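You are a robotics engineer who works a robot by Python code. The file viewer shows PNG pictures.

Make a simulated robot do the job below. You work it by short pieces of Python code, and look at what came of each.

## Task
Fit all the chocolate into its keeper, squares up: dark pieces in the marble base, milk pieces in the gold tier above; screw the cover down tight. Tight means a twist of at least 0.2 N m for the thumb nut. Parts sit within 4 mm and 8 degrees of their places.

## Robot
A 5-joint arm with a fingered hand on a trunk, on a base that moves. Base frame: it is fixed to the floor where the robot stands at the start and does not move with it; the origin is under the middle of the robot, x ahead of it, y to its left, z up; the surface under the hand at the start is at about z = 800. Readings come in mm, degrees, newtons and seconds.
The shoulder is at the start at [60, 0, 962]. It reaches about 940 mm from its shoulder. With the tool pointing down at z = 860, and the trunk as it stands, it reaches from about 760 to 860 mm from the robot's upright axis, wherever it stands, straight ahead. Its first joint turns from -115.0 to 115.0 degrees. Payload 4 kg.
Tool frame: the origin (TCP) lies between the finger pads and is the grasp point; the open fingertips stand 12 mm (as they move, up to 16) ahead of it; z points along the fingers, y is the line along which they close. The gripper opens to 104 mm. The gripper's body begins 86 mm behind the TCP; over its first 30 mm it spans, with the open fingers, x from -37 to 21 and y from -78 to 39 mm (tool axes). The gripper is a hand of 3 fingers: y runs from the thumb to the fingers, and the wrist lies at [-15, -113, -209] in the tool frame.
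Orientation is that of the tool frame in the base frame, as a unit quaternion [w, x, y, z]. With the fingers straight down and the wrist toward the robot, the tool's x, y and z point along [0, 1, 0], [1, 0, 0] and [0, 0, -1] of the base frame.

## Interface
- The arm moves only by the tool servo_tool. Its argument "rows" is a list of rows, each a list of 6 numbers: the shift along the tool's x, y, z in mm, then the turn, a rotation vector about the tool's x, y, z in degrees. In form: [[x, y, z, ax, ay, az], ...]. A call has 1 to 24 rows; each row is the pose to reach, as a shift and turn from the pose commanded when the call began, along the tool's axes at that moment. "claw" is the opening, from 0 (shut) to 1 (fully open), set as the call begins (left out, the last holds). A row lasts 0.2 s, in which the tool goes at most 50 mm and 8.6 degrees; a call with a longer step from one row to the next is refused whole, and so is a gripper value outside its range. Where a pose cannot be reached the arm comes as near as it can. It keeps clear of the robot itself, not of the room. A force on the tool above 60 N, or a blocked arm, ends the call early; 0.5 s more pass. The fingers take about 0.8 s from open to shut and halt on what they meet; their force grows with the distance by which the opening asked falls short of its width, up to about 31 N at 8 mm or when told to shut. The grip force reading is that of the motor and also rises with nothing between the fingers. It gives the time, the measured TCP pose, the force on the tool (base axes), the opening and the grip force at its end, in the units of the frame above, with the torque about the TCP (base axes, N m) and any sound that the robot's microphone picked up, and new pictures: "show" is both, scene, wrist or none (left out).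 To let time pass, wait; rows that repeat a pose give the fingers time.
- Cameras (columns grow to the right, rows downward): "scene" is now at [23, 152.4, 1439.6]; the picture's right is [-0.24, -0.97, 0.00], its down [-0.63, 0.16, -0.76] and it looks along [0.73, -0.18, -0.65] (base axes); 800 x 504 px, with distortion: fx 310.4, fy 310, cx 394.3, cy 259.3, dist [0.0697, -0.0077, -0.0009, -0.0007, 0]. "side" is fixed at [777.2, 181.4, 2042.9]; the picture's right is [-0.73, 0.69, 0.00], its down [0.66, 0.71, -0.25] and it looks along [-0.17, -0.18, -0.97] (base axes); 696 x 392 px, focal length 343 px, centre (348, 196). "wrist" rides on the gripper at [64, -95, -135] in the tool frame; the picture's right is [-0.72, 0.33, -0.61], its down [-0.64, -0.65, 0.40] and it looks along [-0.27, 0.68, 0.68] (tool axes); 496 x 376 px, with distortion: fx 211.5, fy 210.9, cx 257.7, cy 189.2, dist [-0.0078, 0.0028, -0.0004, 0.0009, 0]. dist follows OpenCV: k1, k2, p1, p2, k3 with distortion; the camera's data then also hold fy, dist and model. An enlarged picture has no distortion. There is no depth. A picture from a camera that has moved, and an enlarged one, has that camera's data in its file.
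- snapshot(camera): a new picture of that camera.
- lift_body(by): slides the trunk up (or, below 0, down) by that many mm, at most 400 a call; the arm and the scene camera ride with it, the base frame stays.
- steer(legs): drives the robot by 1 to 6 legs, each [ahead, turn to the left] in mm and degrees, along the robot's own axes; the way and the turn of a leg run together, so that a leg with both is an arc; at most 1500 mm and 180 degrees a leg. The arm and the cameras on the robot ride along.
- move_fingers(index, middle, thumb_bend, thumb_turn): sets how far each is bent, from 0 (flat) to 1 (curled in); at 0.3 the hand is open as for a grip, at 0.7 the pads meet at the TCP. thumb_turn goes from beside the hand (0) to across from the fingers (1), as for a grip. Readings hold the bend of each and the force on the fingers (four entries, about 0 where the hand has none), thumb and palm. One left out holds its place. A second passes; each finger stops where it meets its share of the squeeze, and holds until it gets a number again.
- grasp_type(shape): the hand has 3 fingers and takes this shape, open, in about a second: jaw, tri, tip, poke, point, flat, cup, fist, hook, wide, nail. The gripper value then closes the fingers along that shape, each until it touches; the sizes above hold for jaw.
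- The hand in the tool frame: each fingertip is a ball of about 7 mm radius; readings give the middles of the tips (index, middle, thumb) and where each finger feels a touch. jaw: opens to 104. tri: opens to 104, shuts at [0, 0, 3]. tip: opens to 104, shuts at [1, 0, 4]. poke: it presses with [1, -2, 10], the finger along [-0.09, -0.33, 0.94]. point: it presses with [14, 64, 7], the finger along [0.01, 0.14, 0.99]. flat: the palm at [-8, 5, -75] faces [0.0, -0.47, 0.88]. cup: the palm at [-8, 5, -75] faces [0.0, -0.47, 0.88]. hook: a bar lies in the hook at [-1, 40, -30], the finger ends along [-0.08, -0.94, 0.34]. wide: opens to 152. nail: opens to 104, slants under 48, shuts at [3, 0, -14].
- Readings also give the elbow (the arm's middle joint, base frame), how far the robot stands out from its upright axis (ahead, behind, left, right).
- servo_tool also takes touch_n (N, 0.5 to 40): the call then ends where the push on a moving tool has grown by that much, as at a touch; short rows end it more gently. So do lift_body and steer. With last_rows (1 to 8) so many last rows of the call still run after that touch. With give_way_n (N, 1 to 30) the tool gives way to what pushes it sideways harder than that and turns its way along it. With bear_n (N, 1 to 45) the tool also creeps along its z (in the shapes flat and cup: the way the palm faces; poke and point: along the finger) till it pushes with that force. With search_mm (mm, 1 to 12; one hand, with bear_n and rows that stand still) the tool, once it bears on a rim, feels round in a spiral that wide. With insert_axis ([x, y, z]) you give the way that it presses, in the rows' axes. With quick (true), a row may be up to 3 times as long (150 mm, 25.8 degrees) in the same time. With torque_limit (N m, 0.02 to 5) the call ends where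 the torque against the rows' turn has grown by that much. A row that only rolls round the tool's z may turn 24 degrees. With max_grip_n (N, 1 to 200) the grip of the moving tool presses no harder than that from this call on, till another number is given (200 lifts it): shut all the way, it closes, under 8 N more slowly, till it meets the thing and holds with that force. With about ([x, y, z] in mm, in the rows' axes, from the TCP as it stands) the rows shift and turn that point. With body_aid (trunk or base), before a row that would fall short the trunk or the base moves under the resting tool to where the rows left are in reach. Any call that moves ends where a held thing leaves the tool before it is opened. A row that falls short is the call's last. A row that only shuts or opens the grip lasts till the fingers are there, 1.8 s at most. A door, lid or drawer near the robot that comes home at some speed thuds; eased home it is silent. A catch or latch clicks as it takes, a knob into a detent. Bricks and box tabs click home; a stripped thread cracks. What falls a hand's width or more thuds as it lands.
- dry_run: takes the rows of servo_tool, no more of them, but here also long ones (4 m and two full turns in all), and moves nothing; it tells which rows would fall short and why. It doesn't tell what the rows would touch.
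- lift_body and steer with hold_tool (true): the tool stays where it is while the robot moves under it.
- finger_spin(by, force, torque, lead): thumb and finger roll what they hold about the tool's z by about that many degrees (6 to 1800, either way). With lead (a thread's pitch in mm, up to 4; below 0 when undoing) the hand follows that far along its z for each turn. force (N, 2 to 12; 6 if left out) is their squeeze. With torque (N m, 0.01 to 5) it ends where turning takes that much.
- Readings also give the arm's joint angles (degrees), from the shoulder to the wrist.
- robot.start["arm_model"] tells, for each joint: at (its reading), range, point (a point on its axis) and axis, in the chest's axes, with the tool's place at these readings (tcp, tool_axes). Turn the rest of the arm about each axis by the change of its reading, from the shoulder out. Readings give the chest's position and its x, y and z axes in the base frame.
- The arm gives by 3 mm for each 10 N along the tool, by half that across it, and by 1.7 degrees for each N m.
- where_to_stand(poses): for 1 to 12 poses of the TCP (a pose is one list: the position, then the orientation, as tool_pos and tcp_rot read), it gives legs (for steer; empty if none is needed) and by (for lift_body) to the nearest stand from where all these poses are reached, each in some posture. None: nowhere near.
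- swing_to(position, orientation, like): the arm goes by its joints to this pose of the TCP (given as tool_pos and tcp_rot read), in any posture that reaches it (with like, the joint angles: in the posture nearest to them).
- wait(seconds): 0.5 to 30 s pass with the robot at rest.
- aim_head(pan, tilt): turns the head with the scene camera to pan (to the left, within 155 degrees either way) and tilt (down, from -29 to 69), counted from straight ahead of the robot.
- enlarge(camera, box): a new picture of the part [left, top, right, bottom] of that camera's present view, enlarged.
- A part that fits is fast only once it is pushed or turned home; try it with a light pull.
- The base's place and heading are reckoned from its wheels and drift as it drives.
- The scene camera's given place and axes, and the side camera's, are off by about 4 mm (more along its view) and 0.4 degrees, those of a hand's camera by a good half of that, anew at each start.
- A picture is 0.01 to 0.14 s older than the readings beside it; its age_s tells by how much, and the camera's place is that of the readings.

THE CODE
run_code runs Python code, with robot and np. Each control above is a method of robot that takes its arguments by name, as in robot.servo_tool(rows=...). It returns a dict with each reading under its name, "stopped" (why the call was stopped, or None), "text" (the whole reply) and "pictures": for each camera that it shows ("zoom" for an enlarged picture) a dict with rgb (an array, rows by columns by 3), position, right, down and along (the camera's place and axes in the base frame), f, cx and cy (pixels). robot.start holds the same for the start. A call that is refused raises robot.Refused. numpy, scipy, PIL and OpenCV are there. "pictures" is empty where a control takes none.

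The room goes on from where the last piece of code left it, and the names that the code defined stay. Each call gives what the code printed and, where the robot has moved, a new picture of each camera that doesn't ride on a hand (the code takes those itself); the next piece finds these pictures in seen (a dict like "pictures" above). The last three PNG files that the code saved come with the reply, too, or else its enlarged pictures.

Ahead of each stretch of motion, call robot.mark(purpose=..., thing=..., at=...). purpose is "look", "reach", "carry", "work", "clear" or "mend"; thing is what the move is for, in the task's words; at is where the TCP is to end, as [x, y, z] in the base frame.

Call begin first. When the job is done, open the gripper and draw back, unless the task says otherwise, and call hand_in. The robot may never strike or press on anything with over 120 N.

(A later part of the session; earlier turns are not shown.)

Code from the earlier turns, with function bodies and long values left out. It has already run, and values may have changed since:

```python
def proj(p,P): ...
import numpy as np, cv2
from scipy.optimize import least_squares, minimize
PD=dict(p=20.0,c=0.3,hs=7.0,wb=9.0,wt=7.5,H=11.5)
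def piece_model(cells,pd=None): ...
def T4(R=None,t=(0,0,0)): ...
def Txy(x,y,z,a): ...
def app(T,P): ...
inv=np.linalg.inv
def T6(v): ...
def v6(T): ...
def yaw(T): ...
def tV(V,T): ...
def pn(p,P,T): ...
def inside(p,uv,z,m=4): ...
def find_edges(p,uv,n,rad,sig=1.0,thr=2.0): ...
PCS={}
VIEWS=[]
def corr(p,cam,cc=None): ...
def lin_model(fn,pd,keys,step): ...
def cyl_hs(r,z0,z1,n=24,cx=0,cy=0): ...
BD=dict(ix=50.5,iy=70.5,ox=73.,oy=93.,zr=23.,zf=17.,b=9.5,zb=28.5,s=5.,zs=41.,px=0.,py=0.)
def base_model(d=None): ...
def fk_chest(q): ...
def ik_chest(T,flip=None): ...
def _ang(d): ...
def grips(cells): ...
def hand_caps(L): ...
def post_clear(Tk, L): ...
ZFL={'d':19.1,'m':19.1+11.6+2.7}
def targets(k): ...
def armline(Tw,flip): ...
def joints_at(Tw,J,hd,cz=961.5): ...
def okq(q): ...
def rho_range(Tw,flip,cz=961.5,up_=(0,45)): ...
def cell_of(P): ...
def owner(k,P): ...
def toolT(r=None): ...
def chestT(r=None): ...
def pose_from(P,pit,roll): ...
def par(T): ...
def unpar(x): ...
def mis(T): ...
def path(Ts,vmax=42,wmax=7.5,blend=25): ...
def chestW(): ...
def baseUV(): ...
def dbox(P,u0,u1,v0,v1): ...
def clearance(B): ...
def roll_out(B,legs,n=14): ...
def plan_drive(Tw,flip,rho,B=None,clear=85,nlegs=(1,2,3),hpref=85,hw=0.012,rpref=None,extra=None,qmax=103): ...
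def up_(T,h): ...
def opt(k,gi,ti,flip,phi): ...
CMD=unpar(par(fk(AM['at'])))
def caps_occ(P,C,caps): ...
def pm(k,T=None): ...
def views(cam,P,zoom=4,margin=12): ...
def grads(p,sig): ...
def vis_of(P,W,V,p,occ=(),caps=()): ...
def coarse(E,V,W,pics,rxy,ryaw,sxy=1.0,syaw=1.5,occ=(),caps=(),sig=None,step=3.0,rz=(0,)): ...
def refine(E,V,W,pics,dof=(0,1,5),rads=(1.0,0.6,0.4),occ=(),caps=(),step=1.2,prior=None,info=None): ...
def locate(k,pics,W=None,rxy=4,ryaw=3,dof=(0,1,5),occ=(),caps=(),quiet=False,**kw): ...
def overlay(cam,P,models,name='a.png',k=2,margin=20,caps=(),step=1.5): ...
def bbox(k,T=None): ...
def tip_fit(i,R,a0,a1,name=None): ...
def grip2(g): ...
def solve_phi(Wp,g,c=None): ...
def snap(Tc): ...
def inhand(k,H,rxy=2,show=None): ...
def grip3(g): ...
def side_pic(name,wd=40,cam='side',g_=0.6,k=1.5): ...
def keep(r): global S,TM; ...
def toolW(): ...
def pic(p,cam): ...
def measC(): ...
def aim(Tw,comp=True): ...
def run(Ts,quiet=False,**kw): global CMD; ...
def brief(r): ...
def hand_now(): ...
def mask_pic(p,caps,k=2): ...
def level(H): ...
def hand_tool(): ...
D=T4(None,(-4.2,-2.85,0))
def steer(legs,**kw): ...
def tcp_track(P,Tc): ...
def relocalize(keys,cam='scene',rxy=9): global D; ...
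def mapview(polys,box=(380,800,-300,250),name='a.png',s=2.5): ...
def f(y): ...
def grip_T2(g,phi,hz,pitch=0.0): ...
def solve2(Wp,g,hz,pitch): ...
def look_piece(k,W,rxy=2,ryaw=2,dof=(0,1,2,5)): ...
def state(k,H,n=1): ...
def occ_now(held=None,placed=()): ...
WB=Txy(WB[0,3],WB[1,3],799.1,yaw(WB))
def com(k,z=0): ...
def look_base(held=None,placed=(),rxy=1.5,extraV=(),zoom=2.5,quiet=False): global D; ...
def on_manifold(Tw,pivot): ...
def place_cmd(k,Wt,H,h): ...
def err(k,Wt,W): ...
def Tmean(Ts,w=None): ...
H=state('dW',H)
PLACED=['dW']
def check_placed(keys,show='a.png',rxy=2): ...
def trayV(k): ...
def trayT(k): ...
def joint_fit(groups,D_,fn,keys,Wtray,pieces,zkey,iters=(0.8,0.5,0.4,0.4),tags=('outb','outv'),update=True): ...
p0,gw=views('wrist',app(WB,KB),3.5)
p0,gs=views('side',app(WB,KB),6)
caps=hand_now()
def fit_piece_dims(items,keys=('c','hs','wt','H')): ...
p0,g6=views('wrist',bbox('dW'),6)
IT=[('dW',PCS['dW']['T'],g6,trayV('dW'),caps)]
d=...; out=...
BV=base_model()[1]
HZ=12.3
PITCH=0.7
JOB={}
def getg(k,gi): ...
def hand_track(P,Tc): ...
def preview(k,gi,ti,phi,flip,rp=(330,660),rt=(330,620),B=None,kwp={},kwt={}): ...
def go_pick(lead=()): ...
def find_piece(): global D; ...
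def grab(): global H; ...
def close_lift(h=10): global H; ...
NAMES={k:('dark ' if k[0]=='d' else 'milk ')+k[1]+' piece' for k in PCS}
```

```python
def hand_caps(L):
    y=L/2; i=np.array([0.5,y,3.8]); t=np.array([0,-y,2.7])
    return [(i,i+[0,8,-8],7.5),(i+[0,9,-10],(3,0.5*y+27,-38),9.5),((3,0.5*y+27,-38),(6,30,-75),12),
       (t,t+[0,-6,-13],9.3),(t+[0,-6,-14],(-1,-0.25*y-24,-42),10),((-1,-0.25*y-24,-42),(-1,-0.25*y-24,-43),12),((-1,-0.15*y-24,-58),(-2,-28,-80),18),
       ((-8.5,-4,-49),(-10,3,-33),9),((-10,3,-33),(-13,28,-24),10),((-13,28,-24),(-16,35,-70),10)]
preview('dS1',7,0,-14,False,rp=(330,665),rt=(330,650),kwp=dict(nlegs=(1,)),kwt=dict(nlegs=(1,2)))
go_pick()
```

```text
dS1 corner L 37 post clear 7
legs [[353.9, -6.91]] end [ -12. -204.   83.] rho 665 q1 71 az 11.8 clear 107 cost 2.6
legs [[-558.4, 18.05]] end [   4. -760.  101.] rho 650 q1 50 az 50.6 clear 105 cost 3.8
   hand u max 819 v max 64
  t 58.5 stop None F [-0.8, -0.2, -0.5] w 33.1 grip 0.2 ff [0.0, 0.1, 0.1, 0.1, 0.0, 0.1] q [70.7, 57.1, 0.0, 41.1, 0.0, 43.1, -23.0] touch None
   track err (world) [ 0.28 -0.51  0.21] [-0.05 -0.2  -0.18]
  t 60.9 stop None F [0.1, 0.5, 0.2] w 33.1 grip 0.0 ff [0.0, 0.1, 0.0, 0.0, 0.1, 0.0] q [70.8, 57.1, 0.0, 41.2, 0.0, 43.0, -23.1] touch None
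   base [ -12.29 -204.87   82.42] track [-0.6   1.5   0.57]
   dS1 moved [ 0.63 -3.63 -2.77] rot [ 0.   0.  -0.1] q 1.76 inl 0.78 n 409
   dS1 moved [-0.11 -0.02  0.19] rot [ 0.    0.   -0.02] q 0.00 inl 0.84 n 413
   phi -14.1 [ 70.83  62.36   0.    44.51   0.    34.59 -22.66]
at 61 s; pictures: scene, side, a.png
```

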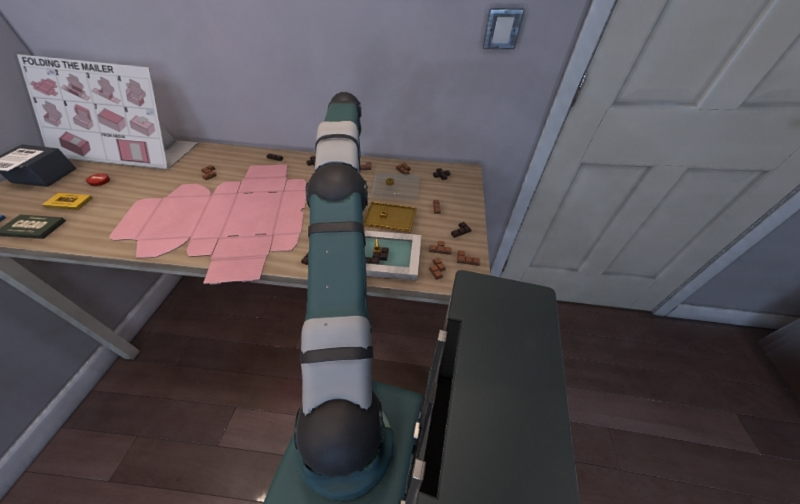

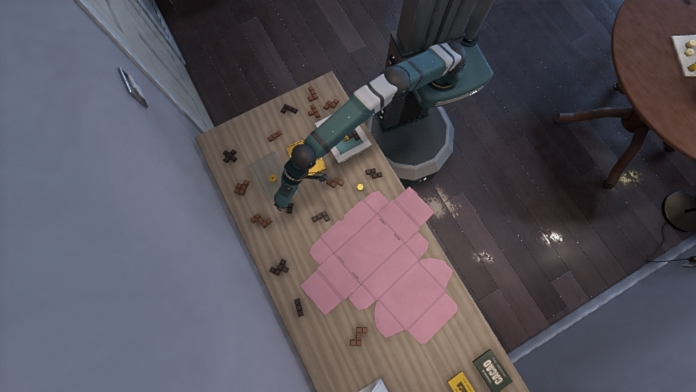

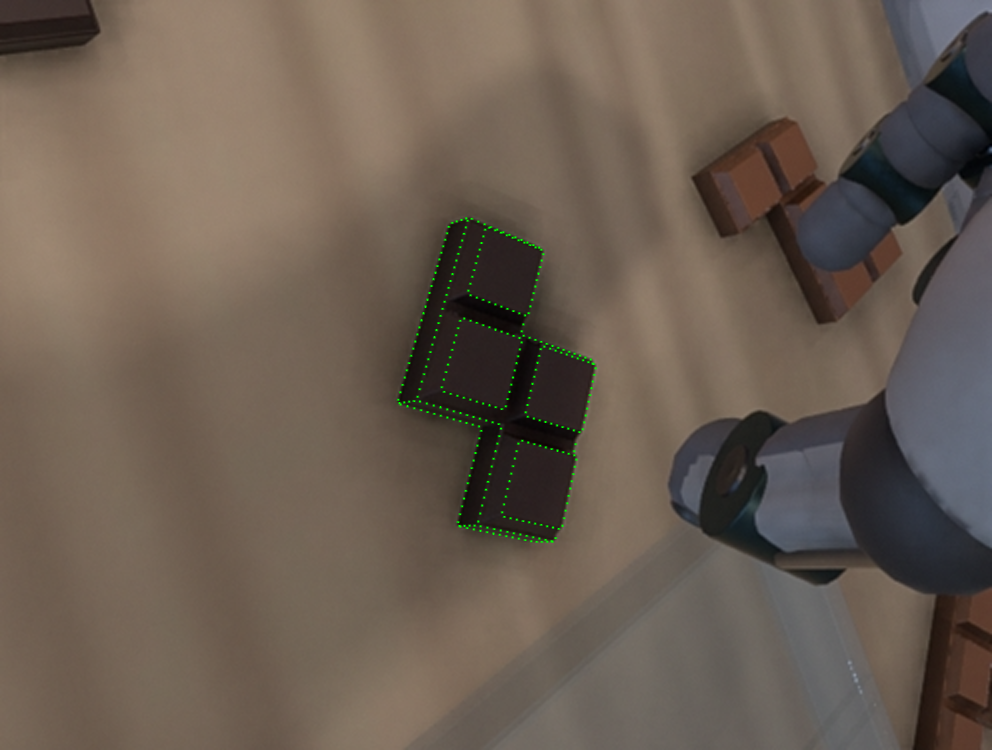

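```python
grab(); close_lift()
```

```text
t 62.5 stop None F [0.8, 0.5, 3.1] w 33.2 grip 0.1 ff [2.9, 0.0, 0.0, 0.0, 0.1, 0.0] q [70.9, 61.4, 0.0, 46.3, 0.0, 33.6, -23.2] touch [[3.0, 26.1, 12.2], None, None]
   track err (world) [ 1.   -0.76  2.74] [-0.22 -0.27 -0.39]
   dS1 moved [ 2.29 -0.45  1.22] rot [ 0.  0. -0.] q 1.83 inl 0.94 n 249
   tcp in piece [-20.88  -9.31  13.73] want [-20.43  -8.91  12.3 ]
  t 63.4 stop None F [1.05, 0.06, 3.08] w 13.3 grip 3.9 ff [5.4, 0.0, 0.0, 0.1, 1.5, 0.0] q [70.9, 61.3, 0.0, 46.3, 0.0, 33.4, -23.2] touch [[1.9, 19.5, 10.6], None, [0.4, -11.4, 5.7]]
   track err (world) [0.92 1.38 2.13] [-0.48 -0.36 -0.38]
   t 63.4 com in tool [0.76 1.77 7.26] up [ 0.01 -0.    1.  ] yaw 38.78 z 800.81 w 13.3 F 3.9 5.4 1.5 [[1.9, 19.5, 10.6], None, [0.4, -11.4, 5.7]]
   t 64.4 com in tool [0.66 0.82 7.59] up [-0. -0.  1.] yaw 37.80 z 809.25 w 14.4 F 2.2 3.2 3.3 [[-0.3, 11.8, 5.1], None, [0.0, -12.4, 6.7]]
at 64 s; pictures: scene, side, 464_zoom.png, 468_zoom.png, 469_zoom.png
```

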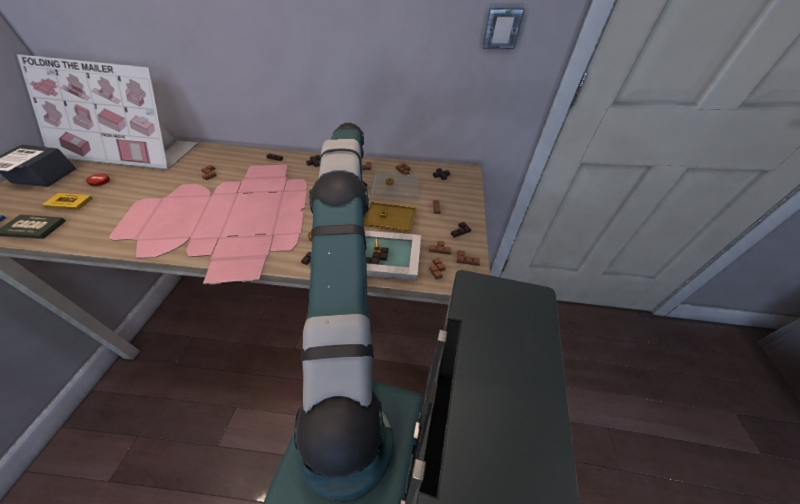

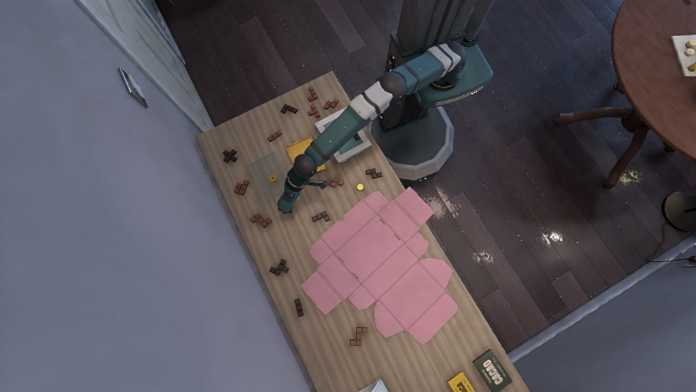

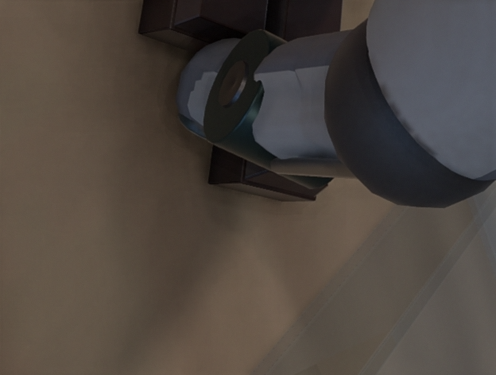

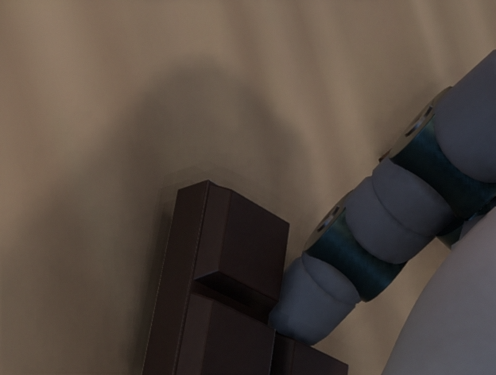

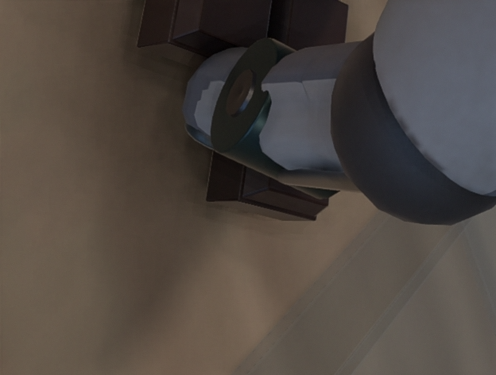

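```python
def carry_h(k): return 64 if k[0]=='d' else 50
def tgt(k): return trayT(k)@targets(k)[JOB['ti']]
def plan_carry(**kw):
    k=JOB['k']; Tpl=tgt(k)@inv(H); kk=dict(JOB['kwt']); kk.update(kw); rt=kk.pop('rt',JOB['rt'])
    b=plan_drive(Tpl,JOB['flip'],rt,**kk); Tpre=snap(inv(b['C'])@up_(Tpl,carry_h(k))); JOB.update(place=b,Tpre2=Tpre,kwt=kk,rt=rt)
    print(tcp_track(b['P'],Tpre)[::4,:2].round(0).tolist(),par(CMD),par(Tpre),ik_chest(Tpre)[0])
def swing(lift=40):
    global H
    k=JOB['k']; x=par(CMD); x[2]+=lift
    r=run(path([CMD,unpar(x),JOB['Tpre2']],vmax=36)); assert not r['stopped']; H=state(k,H)
def placed_of(k): return [kk for kk in PLACED if kk[0]==k[0]]
def look_tray(k,held=True,rxy=1.5): look_base((k,H) if held else None,PLACED,rxy=rxy)
def drive_place():
    global H
    k=JOB['k']; plan_carry(); r=steer(JOB['place']['legs']); assert not r['stopped']; H=state(k,H); look_tray(k,rxy=8)
    print('   lean needed %.2f'%place_cmd(k,tgt(k),H,14)[1],'err',err(k,tgt(k),toolW()@H))
def hover(h=14.5,show='a.png'):
    global H
    k=JOB['k']; Wt=JOB.get('Wt',tgt(k)); h0=err(k,Wt,toolW()@H)[2]
    r=run(path([CMD,place_cmd(k,Wt,H,h0-10)[0],place_cmd(k,Wt,H,h)[0]],vmax=22,blend=8)); assert not r['stopped']
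    H=state(k,H); look_tray(k); print('   err',err(k,Wt,toolW()@H))
    if show: overlay('wrist',bbox(k,Wt),[(*pm(kk,PCS[kk]['T']),(0,255,0)) for kk in placed_of(k)]+[(*pm(k,toolW()@H),(255,255,0))],show,k=3,margin=35,step=2)
plan_carry(nlegs=(1,)); H0=H; swing()
if np.linalg.norm(app(H,com('dS1'))-app(H0,com('dS1')))<0.7: drive_place()
```

```text
legs [[-560.7, 18.9]] end [   4. -760.  101.] rho 650 q1 51 az 50.7 clear 108 cost 3.8
[[646.0, 261.0], [586.0, 162.0], [535.0, 57.0], [495.0, -52.0]] [ 784.71  -70.82 -140.77  141.43  -22.66] [766.4  -50.67 -64.92 141.5  -23.28] [ 50.66  53.37   0.    47.38   0.    40.75 -23.28]
  t 67.1 stop None F [0.7, 0.1, 0.9] w 14.1 grip 2.0 ff [2.9, 0.1, 0.1, 0.0, 3.2, 0.1] q [50.7, 52.0, 0.0, 50.0, 0.0, 39.3, -23.5] touch [[-0.7, 12.5, 5.5], None, [-0.5, -12.6, 5.7]]
   track err (world) [-1.79  0.61 -0.43] [-0.22 -0.18 -0.21]
   t 67.1 com in tool [0.46 1.1  7.72] up [-0.01  0.01  1.  ] yaw 57.50 z 883.39 w 14.1 F 2.0 2.9 3.2 [[-0.7, 12.5, 5.5], None, [-0.5, -12.6, 5.7]]
legs [[-571.8, 22.42]] end [  22. -769.  105.] rho 650 q1 53 az 51.9 clear 107 cost 4.1
[[660.0, 235.0], [594.0, 144.0], [539.0, 47.0], [496.0, -55.0]] [766.4  -50.67 -64.92 141.48 -23.28] [765.14 -52.89 -64.83 141.84 -22.69] [ 52.92  53.35   0.    47.28   0.    41.21 -22.69]
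  t 71.0 stop None F [-0.6, -0.2, 0.7] w 14.1 grip 1.8 ff [3.0, 0.0, 0.0, 0.0, 2.9, 0.0] q [50.6, 52.1, 0.0, 49.8, 0.0, 39.4, -23.5] touch [[-0.5, 11.9, 6.0], None, [1.1, -12.7, 5.8]]
   base [  20.74 -770.31  104.85] track [-1.15  3.52 -1.75]
   t 71.0 com in tool [0.45 1.16 7.77] up [-0.03  0.    1.  ] yaw 79.56 z 882.47 w 14.1 F 1.8 3.0 2.9 [[-0.5, 11.9, 6.0], None, [1.1, -12.7, 5.8]]
   base seen off by [-1.44  2.98  1.26 -0.39] q 2.07 inl 0.77 n 1627
   lean needed -0.36 err [-25.04  13.66  63.06   0.15  -1.41   3.02]
at 71 s; pictures: scene, side, 483_zoom.png, 484_zoom.png, 485_zoom.png
```

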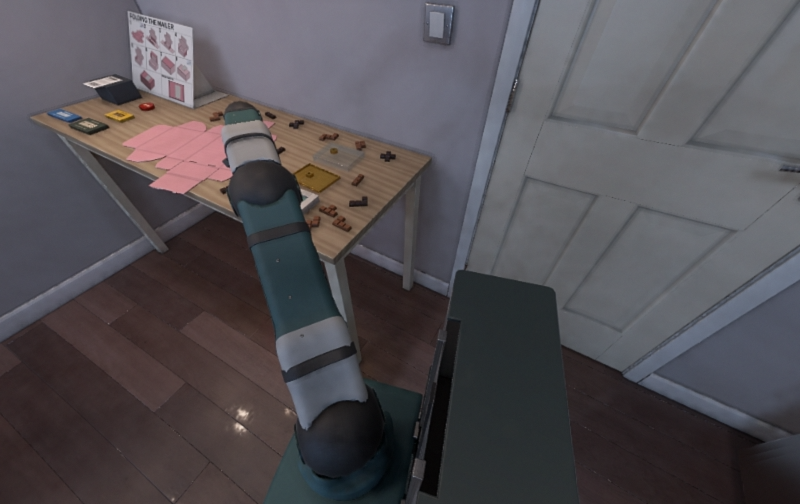

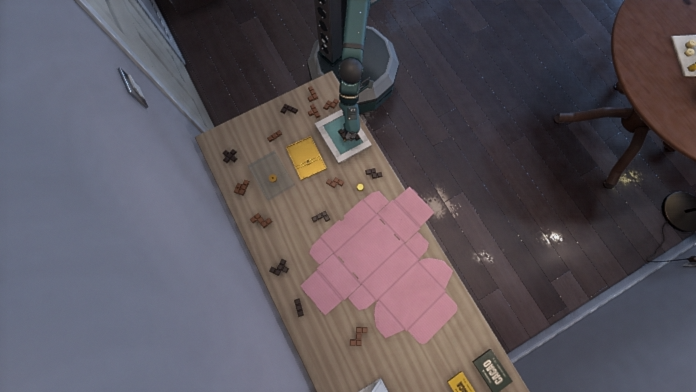

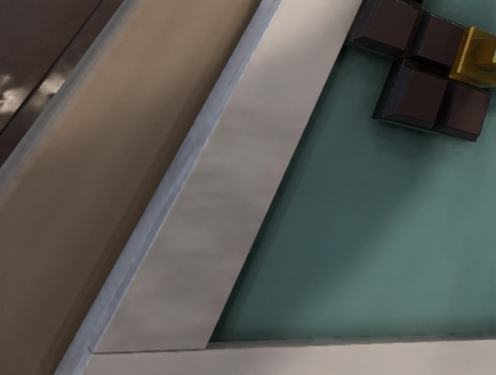

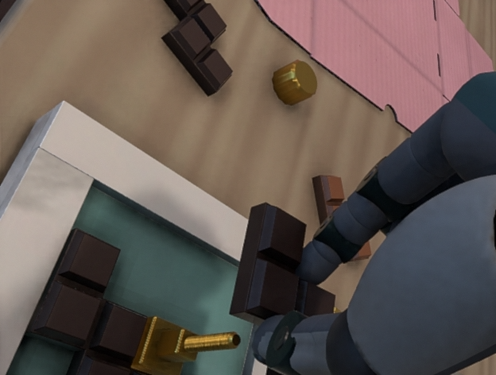

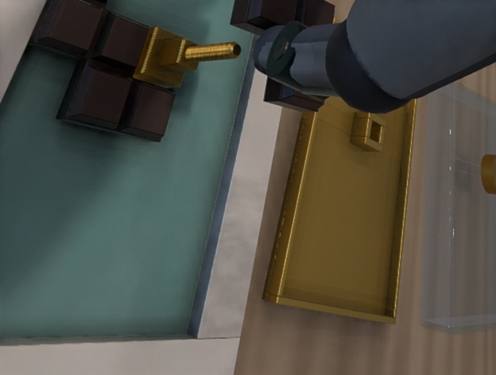

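```python
def hover(h=14.5,show='a.png'):
    global H
    k=JOB['k']; Wt=JOB.get('Wt',tgt(k)); e=err(k,Wt,toolW()@H); h0=e[2]; far=np.hypot(*e[:2])>6
    r=run(path([CMD,place_cmd(k,Wt,H,h0-(3 if far else 10))[0],place_cmd(k,Wt,H,h)[0]],vmax=22,blend=6)); assert not r['stopped']
    H=state(k,H); look_tray(k); print('   err',err(k,Wt,toolW()@H))
    if show: overlay('wrist',bbox(k,Wt),[(*pm(kk,PCS[kk]['T']),(0,255,0)) for kk in placed_of(k)]+[(*pm(k,toolW()@H),(255,255,0))],show,k=3,margin=35,step=2)
hover()
```

```text
t 72.3 stop None F [-0.7, -0.7, 0.6] w 14.2 grip 1.6 ff [2.8, 0.1, 0.0, 0.0, 2.9, 0.0] q [52.8, 56.1, 0.0, 50.1, 0.0, 35.8, -22.8] touch [[-1.1, 12.1, 5.7], None, [0.9, -12.3, 5.3]]
   track err (world) [-2.74 -0.23 -1.55] [-0.3  -0.46 -0.44]
   t 72.3 com in tool [0.68 1.14 7.88] up [-0.01 -0.    1.  ] yaw 76.30 z 832.75 w 14.2 F 1.6 2.8 2.9 [[-1.1, 12.1, 5.7], None, [0.9, -12.3, 5.3]]
   base seen off by [ 0.77  0.58  0.3  -0.01] q 0.00 inl 0.78 n 1243
   err [-0.1   0.37 14.3   0.3  -0.55 -0.63]
at 72 s; pictures: scene, side, a.png
```

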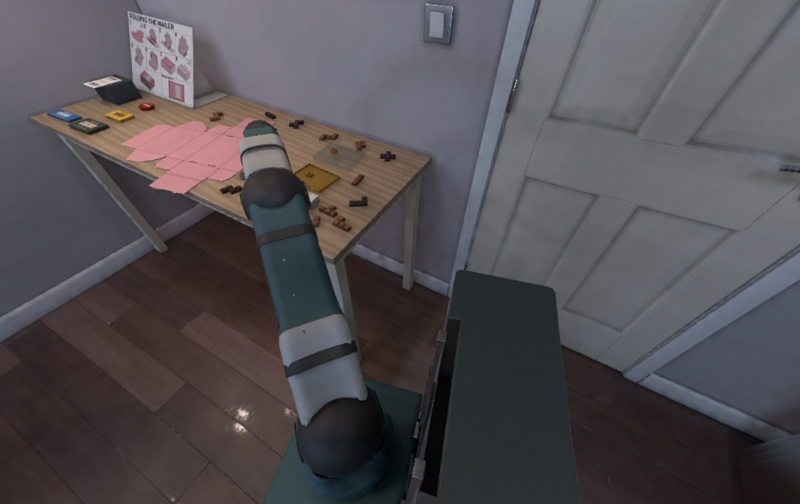

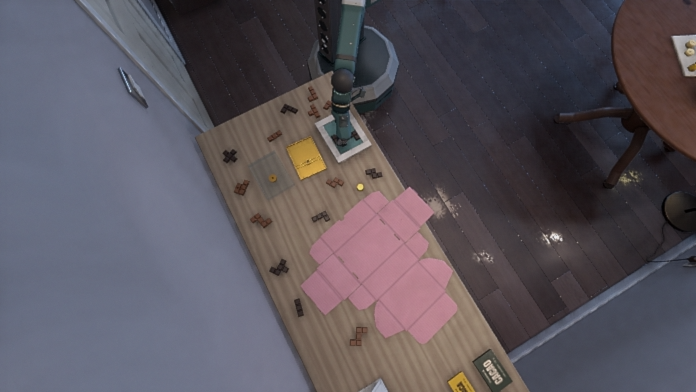

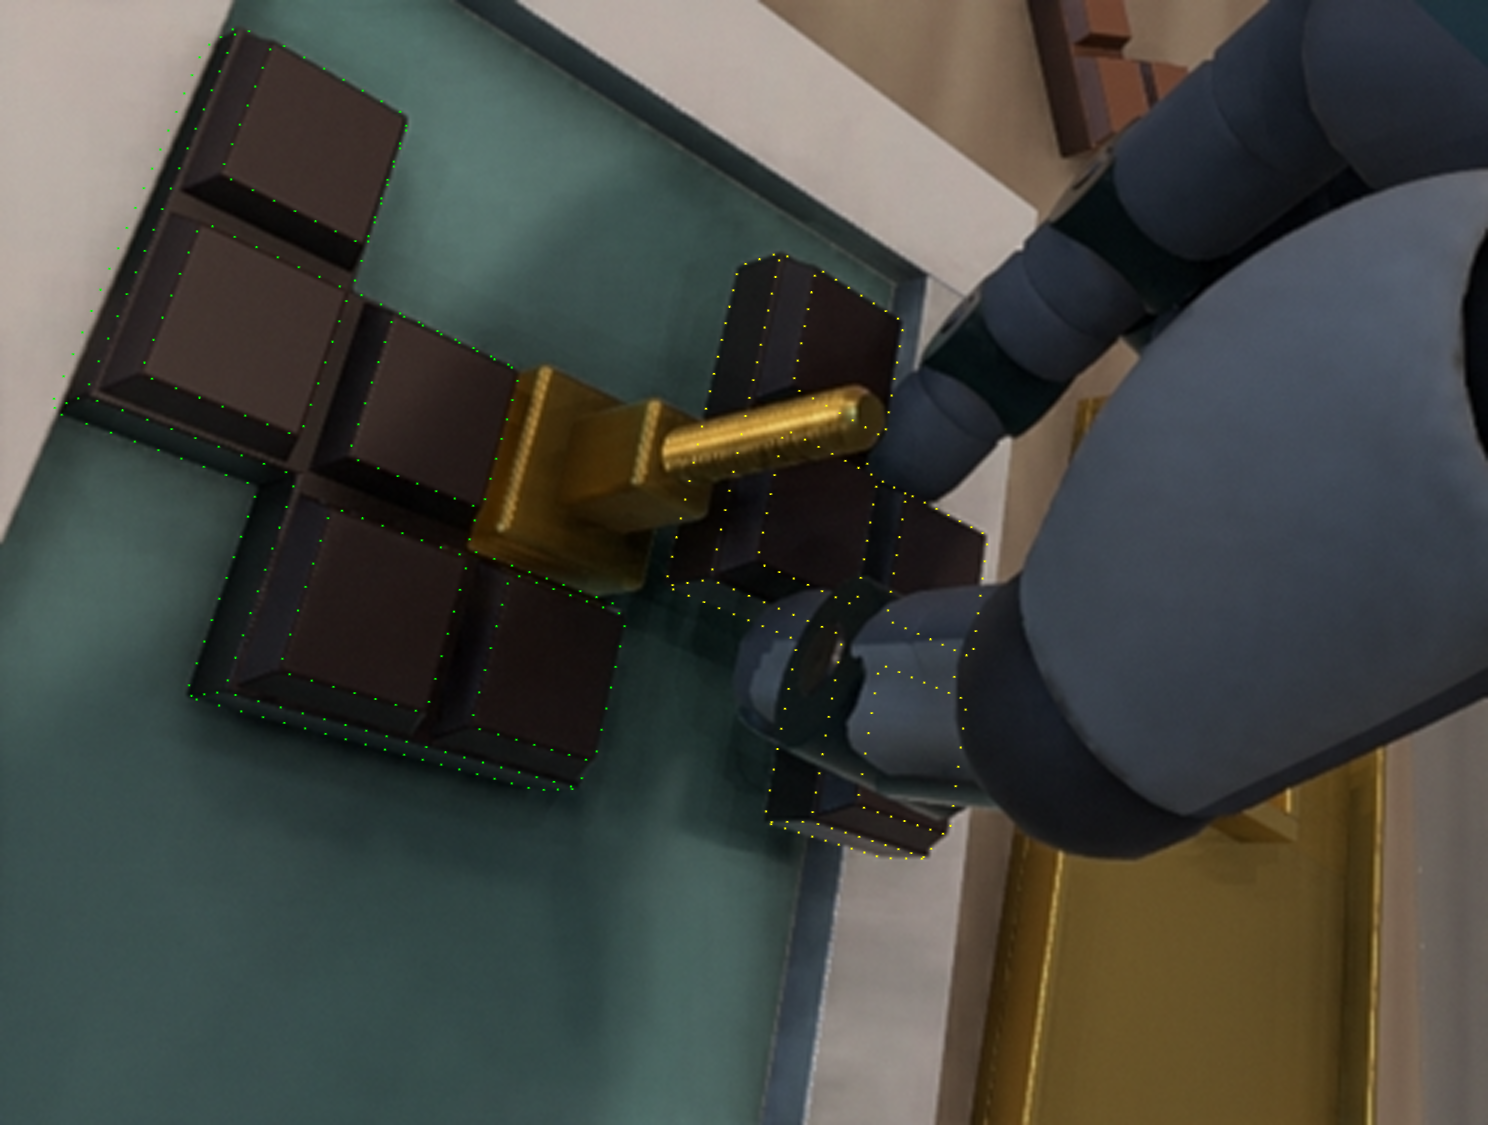

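```python
HS=[]
def state(k,H,avg=True):
    caps=hand_now(); W=toolW()@H; p0,ps=views('wrist',bbox(k,W),6); occ=[v for v in BV_post()]; inf={}
    E,V=pm(k); W,q=coarse(E,V,W,ps,2,2,0.5,1.0,occ,caps); W=refine(E,V,W,ps,(0,1,2,3,4,5),(1.0,.6,.4,.3,.3),occ,caps,step=0.8,info=inf); Hn=inv(toolW())@W
    c=com(k,7)
    print('   t %.1f com in tool'%S['time_s'],app(Hn,c),'rot',v6(inv(H)@Hn)[3:],'z %.1f'%(app(W,c)[2]-7),'inl %.2f/%d'%(inf['inl'],inf['n']),'w',S['width'],'F',S['finger_force'],S['finger forces'][0],S['finger forces'][4])
    if inf['inl']<0.45: print('   POOR FIT')
    C=T4(None,c)
    if HS and avg and np.linalg.norm(app(Hn,c)-app(H,c))<0.6 and np.linalg.norm(v6(inv(H)@Hn)[3:])<1.3:
        HS.append(Hn); L=HS[-3:]; return Tmean([h_@C for h_ in L],[1,1.5,2.5][-len(L):])@inv(C)
    HS[:]=[Hn]; return Hn
def BV_post(): return tV(BV[-3:-1]+[cyl_hs(4,0,72,8)],WB)
def lower(hend=0.0,show=None):
    global H
    k=JOB['k']; Wt=JOB.get('Wt',tgt(k)); h0=err(k,Wt,toolW()@H)[2]
    hs=[h0-1,h0-2.5]+[x for x in np.arange(h0-5.5,hend+2.2,-3.2)]+[hend+1.6,hend+0.5,hend] if h0-hend>6 else [h0-(h0-hend)*s for s in (0.2,0.6,0.9,1)]
    r=run([place_cmd(k,Wt,H,x)[0] for x in hs])
    H=state(k,H); look_tray(k); print('   err',err(k,Wt,toolW()@H))
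    if show: overlay('wrist',bbox(k,Wt),[(*pm(kk,PCS[kk]['T']),(0,255,0)) for kk in placed_of(k)]+[(*pm(k,toolW()@H),(255,255,0))],show,k=3,margin=35,step=2)
HS[:]=[H]; H=state('dS1',H); print(err('dS1',tgt('dS1'),toolW()@H))
lower(0.1)
```

```text
t 72.3 com in tool [0.7  1.08 7.76] rot [0.02 0.07 0.01] z 832.6 inl 0.83/328 w 14.2 F 1.6 2.8 2.9
[-0.15  0.34 14.38  0.26 -0.53 -0.62]
  t 74.0 stop None F [-0.3, 1.0, 0.5] w 11.6 grip 2.3 ff [2.7, 0.1, 0.1, 0.1, 3.2, 0.0] q [52.7, 57.5, 0.0, 49.6, 0.0, 35.7, -23.3] touch [[-0.2, 12.2, 6.1], None, [0.9, -12.0, 6.2]]
   track err (world) [-2.22 -0.29 -0.31] [-0.18 -0.29 -0.35]
   t 74.0 com in tool [0.63 0.74 8.31] rot [ 0.24 -1.05  1.99] z 819.0 inl 0.74/296 w 11.6 F 2.3 2.7 3.2
   base seen off by [ 0.28 -0.28  0.66  0.05] q 0.00 inl 0.78 n 1118
   err [ 0.08  0.07  0.2   0.57 -0.13  1.84]
at 74 s; pictures: scene, side, 510_zoom.png, 511_zoom.png, 512_zoom.png
```

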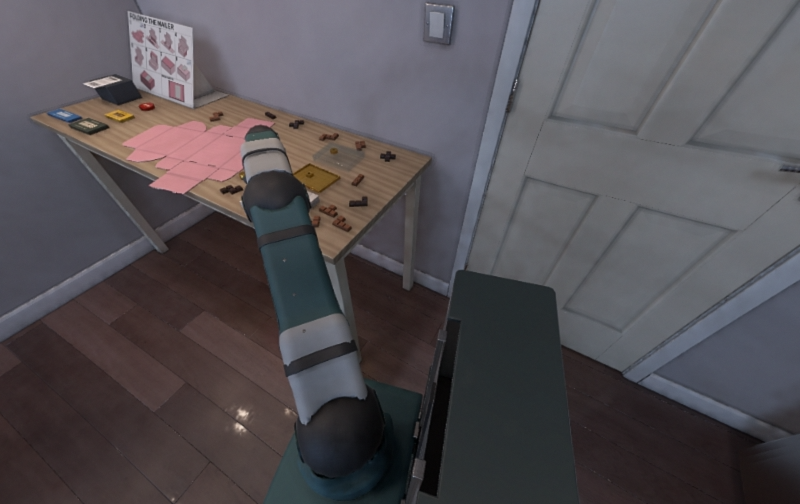

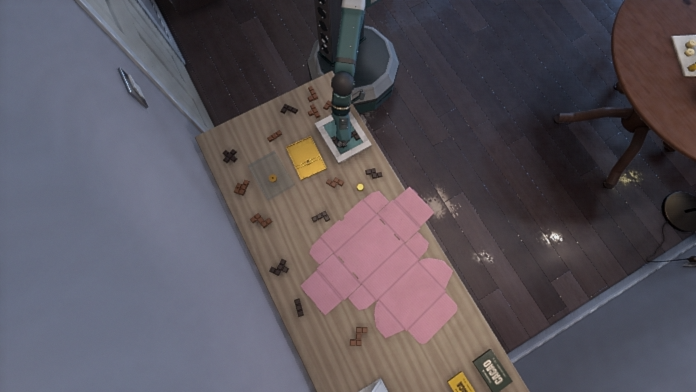

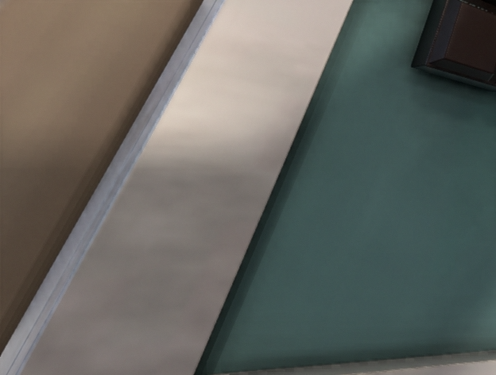

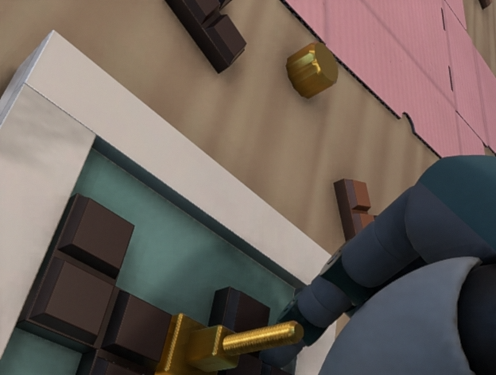

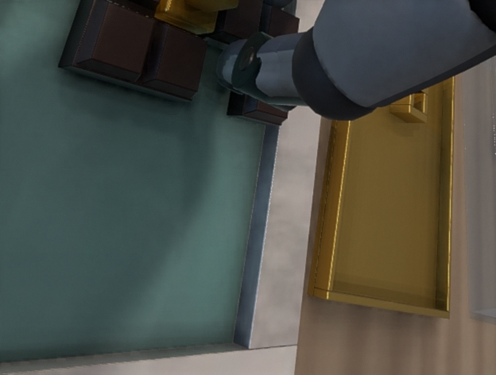

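```python
Wt=tgt('dS1'); T1,a=place_cmd('dS1',Wt,H,0.3); print(a)
r=run([snap(CMD@T6(v6(inv(CMD)@T1)*0.5)),T1]); H=state('dS1',H); look_tray('dS1'); print(err('dS1',Wt,toolW()@H))
```

```text
1.5346735997765393
  t 74.7 stop None F [0.6, -0.3, 1.0] w 11.2 grip 2.2 ff [2.7, 0.1, 0.0, 0.0, 3.0, 0.1] q [52.9, 57.9, 0.0, 48.7, 0.0, 36.8, -21.2] touch [[0.5, 12.2, 6.5], None, [0.9, -11.2, 5.7]]
   track err (world) [-3.85 -1.53 -0.88] [-0.08 -0.17 -0.24]
   t 74.7 com in tool [0.42 0.76 8.47] rot [-0.69  0.98  0.91] z 817.7 inl 0.68/298 w 11.2 F 2.2 2.7 3.0
   base seen off by [-1.27 -0.6  -0.35 -0.16] q 0.00 inl 0.80 n 1113
[ 0.16 -0.79 -0.07 -0.04  0.64  0.94]
at 75 s; pictures: scene, side, 521_zoom.png, 522_zoom.png, 523_zoom.png
```

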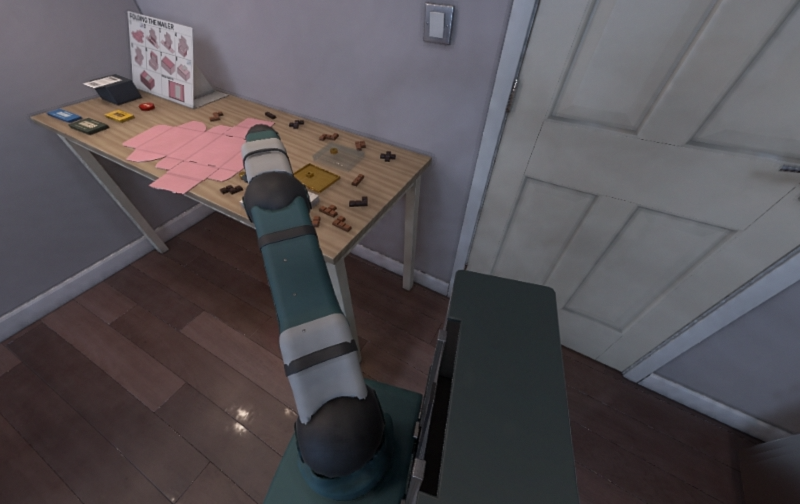

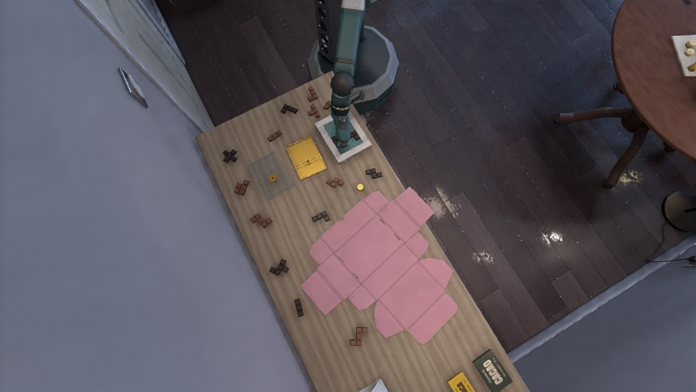

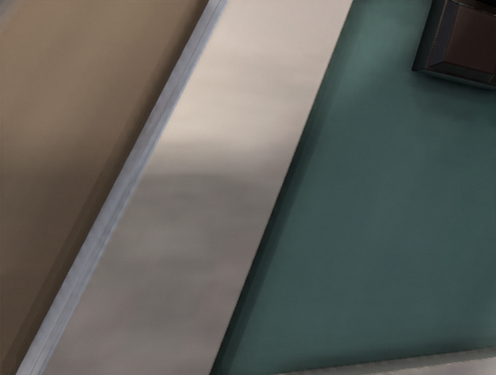

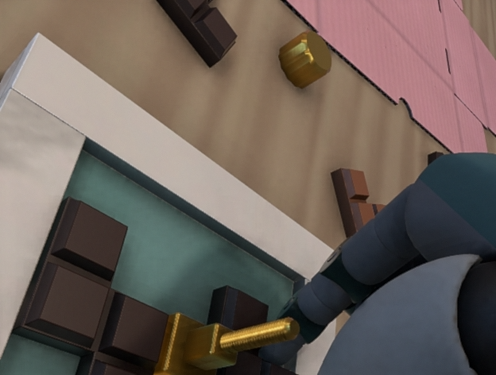

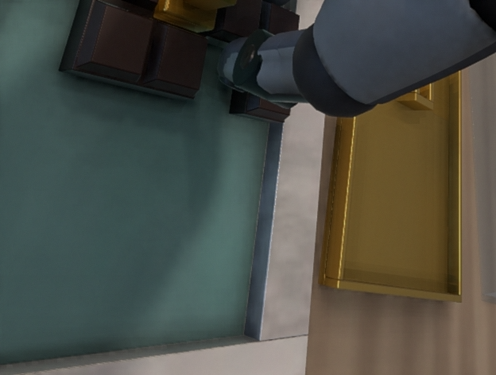

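```python
def nudge_cmd(dxyz):
    """shift in the tray's axes, orientation kept"""
    d=chestW()[:3,:3].T@WB[:3,:3]@np.array(dxyz,float); return snap(T4(None,d)@CMD)
r=run([nudge_cmd([-0.15,0.8,0.0])]*2); H=state('dS1',H); look_tray('dS1'); e=err('dS1',Wt,toolW()@H); print(e)
def release(h=70,extra=9,check=True):
    k=JOB['k']; Wn=toolW()@H; Wt=tgt(k); robot.mark(purpose='clear',thing=NAMES[k],at=[float(a) for a in up_(toolW(),h)[:3,3]])
    c=app(Wn,com(k)); W=Txy(0,0,Wt[2,3],yaw(Wn)); W[:2,3]=c[:2]-app(W,com(k))[:2]; PCS[k]['T']=W
    if k not in PLACED: PLACED.append(k)
    r=run([CMD,CMD,snap(up_(CMD,2))]+path([snap(up_(CMD,2)),snap(up_(CMD,h))],vmax=25),claw=(JOB['g']['L']-17.5+extra)/103.5)
    if check: look_tray(k,False); check_placed(placed_of(k))
if np.abs(e[:2]).max()<0.5: release()
```

```text
t 75.2 stop None F [0.0, -0.1, -0.1] w 11.7 grip 2.5 ff [2.8, 0.1, 0.0, 0.0, 3.1, 0.0] q [52.8, 58.0, 0.0, 48.4, 0.0, 36.9, -21.1] touch [[0.3, 11.8, 6.6], None, [1.3, -11.0, 6.7]]
   track err (world) [-3.08  0.38 -0.21] [-0.13 -0.23 -0.3 ]
   t 75.2 com in tool [0.49 0.76 8.53] rot [ 0.01  0.01 -0.51] z 818.7 inl 0.71/296 w 11.7 F 2.5 2.8 3.1
   base seen off by [1.03 1.59 0.62 0.07] q 0.00 inl 0.75 n 1116
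[-0.42  0.22 -0.06 -0.01  0.58  0.64]
  t 77.8 stop None F [-0.3, -1.0, 0.5] w 31.6 grip 0.1 ff [0.0, 0.0, 0.1, 0.0, 0.0, 0.1] q [52.8, 56.0, 0.0, 40.9, 0.0, 46.5, -21.1] touch None
   track err (world) [-2.64 -0.29 -1.5 ] [-0.15 -0.2  -0.45]
   base seen off by [-0.15 -1.13 -1.38  0.16] q 0.00 inl 0.77 n 1849
   dW err [ 0.51 -0.37 -0.08] inl 0.53 n 482 | free [ 0.4  -0.5  -0.05 -0.86  1.28  0.18] inl 0.70
   dS1 err [-0.51  0.17 -0.02] inl 0.72 n 282 | free [-0.48  0.19 -0.23 -0.35  0.55 -0.04] inl 0.75
at 78 s; pictures: scene, side, a.png
```

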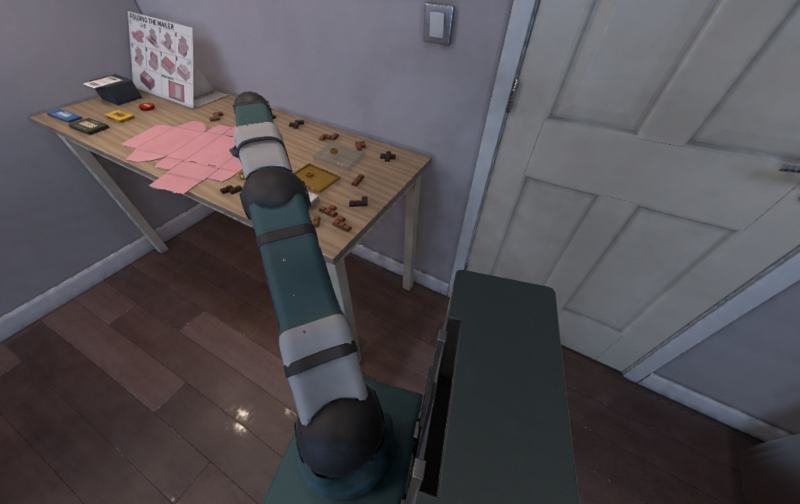

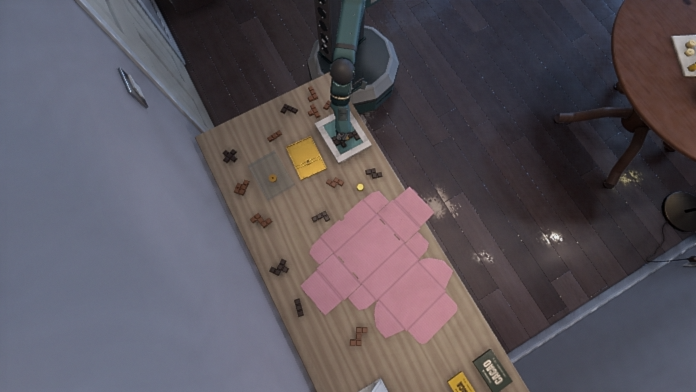

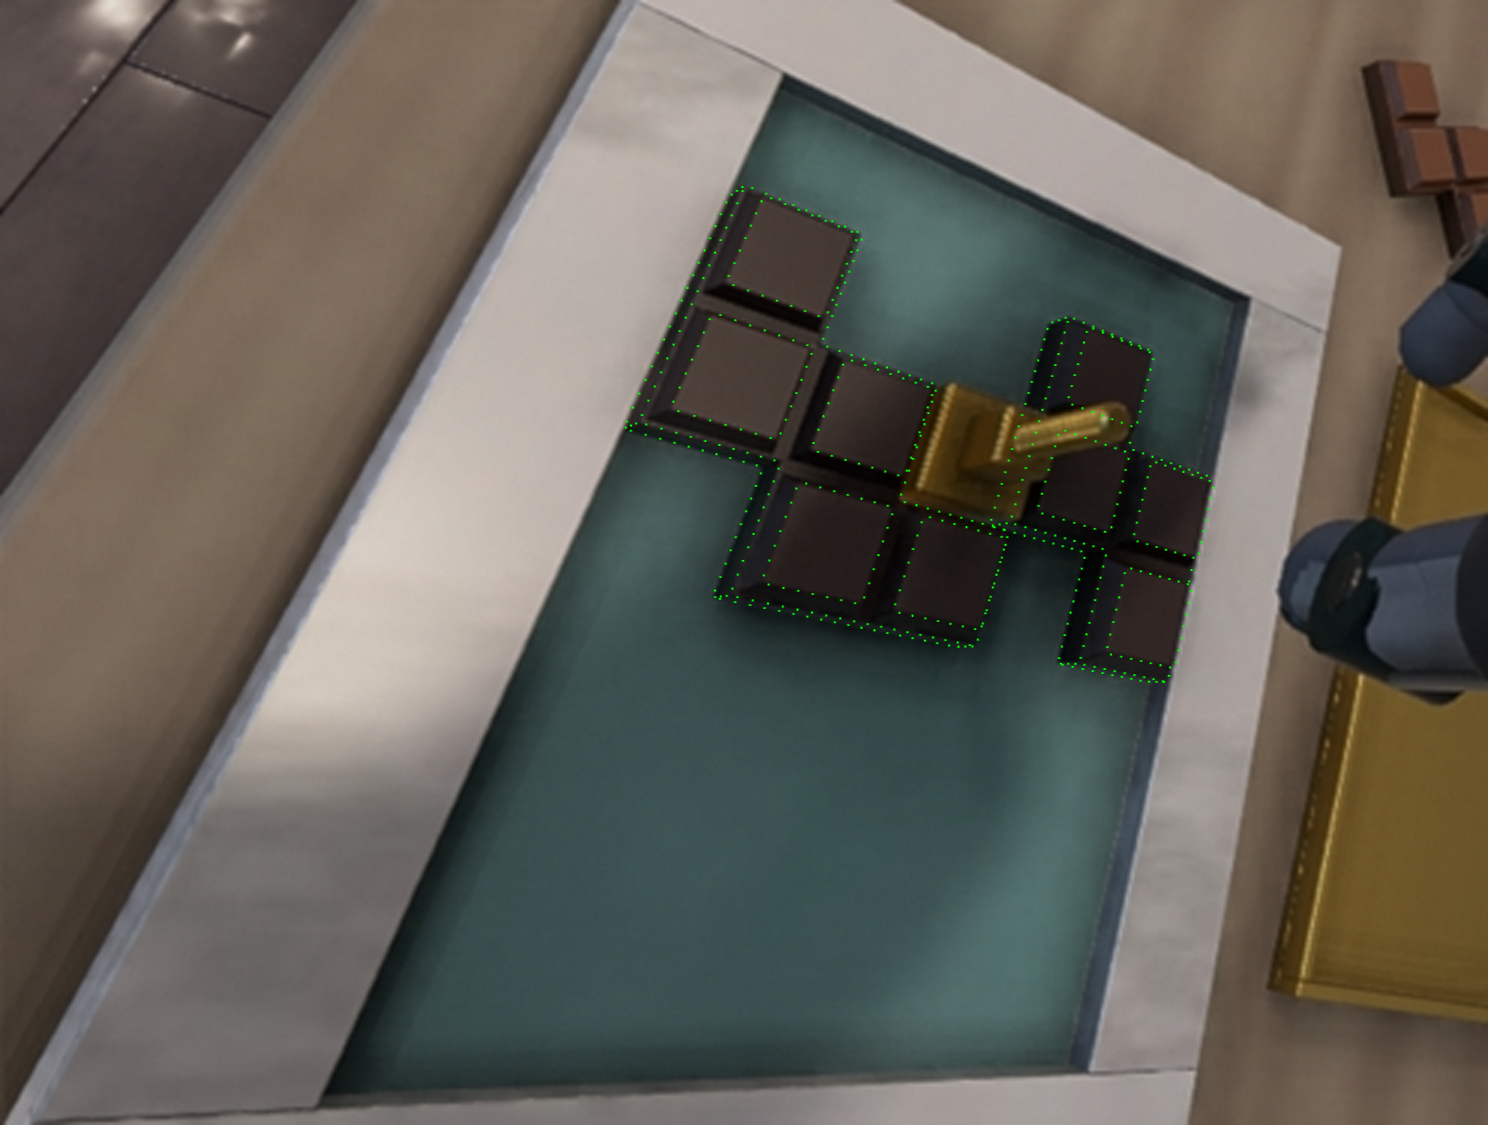

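```python
PITCH=-0.5; HZ=12.6
for phi in (2,6,10): preview('dX',0,0,phi,False,rp=(330,675),rt=(330,620),kwp=dict(nlegs=(1,2),clear=70,hw=0.004),kwt=dict(nlegs=(1,2),clear=70))
```

```text
dX flat L 74 post clear 28
legs [[-155.3, -31.26], [266.7, -18.59]] end [ 138. -689.   55.] rho 675 q1 28 az 26.9 clear 90 cost 5.2
legs [[-112.3, 57.07], [558.7, -14.56]] end [ -18. -258.   98.] rho 383 q1 94 az 3.8 clear 70 cost 6.8
   hand u max 934 v max 123
dX flat L 74 post clear 30
legs [[-253.6, -31.72], [313.1, -23.47]] end [ 170. -752.   50.] rho 675 q1 18 az 32.1 clear 126 cost 5.8
legs [[-138.9, 61.73], [599.0, -12.38]] end [ -11. -307.   99.] rho 381 q1 90 az 9.0 clear 70 cost 7.2
   hand u max 935 v max 145
dX flat L 74 post clear 30
legs [[-352.3, -31.02], [365.9, -28.82]] end [ 206. -811.   45.] rho 675 q1 8 az 37.1 clear 164 cost 6.5
legs [[-162.2, 66.47], [633.9, -10.69]] end [  -4. -354.  101.] rho 382 q1 87 az 14.0 clear 70 cost 7.6
   hand u max 936 v max 141
at 78 s; pictures: none, as the robot has not moved
```

```python
for phi in (25,29,33): preview('dX',3,1,phi,False,rp=(330,675),rt=(330,620),kwp=dict(nlegs=(1,2),clear=70,hw=0.004),kwt=dict(nlegs=(1,2),clear=70))
```

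```text
dX flat L 74 post clear 30
no pick stand
dX flat L 74 post clear 30
no pick stand
dX flat L 74 post clear 30
legs [[803.5, -24.34], [126.7, -65.71]] end [ 65. 110.  15.] rho 675 q1 45 az -30.1 clear 70 cost 9.9
legs [[-121.0, 63.5], [-697.3, 11.84]] end [ -81. -667.   90.] rho 548 q1 54 az 36.8 clear 70 cost 7.4
   hand u max 953 v max 605
at 78 s; pictures: none, as the robot has not moved
```

```python
preview('dX',0,0,1,False,rp=(330,683),rt=(330,620),kwp=dict(nlegs=(1,2),clear=70,hw=0.002),kwt=dict(nlegs=(1,2),clear=70,hw=0.004))
print(tcp_track(JOB['pick']['P'],JOB['Tpre'])[::3].round(0).tolist(),par(CMD),par(JOB['Tpre']))
```

```text
dX flat L 74 post clear 27
legs [[-107.4, -30.46], [229.3, -19.7]] end [ 123. -675.   55.] rho 683 q1 29 az 25.6 clear 89 cost 4.8
legs [[-112.9, 50.18], [555.2, -1.17]] end [ -36. -245.  104.] rho 406 q1 102 az 2.5 clear 70 cost 6.5
   hand u max 934 v max 128
[[191.0, 60.0, 893.0], [290.0, 14.0, 893.0], [383.0, -44.0, 893.0], [468.0, -112.0, 893.0], [546.0, -189.0, 893.0], [612.0, -243.0, 893.0], [672.0, -241.0, 893.0], [732.0, -244.0, 893.0], [792.0, -251.0, 893.0], [851.0, -262.0, 893.0]] [771.75 -52.76 -57.58 143.48 -20.77] [798.82 -28.26 -68.79 142.47   1.64]
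at 78 s; pictures: none, as the robot has not moved
```

```python
go_pick()
```

```text
t 80.5 stop None F [-0.6, 0.2, 0.0] w 68.3 grip 0.1 ff [0.0, 0.0, 0.0, 0.0, 0.0, 0.0] q [29.3, 64.1, 0.0, 28.0, 0.0, 50.2, 1.4] touch None
   track err (world) [-4.18 -2.94 -0.19] [ 0.04 -0.11 -0.32]
  t 83.9 stop None F [0.0, 0.1, -0.8] w 68.3 grip 0.1 ff [0.0, 0.0, 0.1, 0.0, 0.0, 0.0] q [29.3, 64.3, 0.0, 27.9, 0.0, 50.3, 1.4] touch None
   base [ 120.76 -674.77   55.49] track [-2.51  3.22 -2.24]
   dX moved [-2.88  5.1  -0.58] rot [0.   0.   0.27] q 2.02 inl 0.75 n 466
   dX moved [-0.05 -0.02  0.2 ] rot [ 0.    0.   -0.02] q 0.00 inl 0.78 n 472
   phi 1.0 [29.73 69.5   0.   30.46  0.   42.51  1.84]
at 84 s; pictures: scene, side, a.png
```

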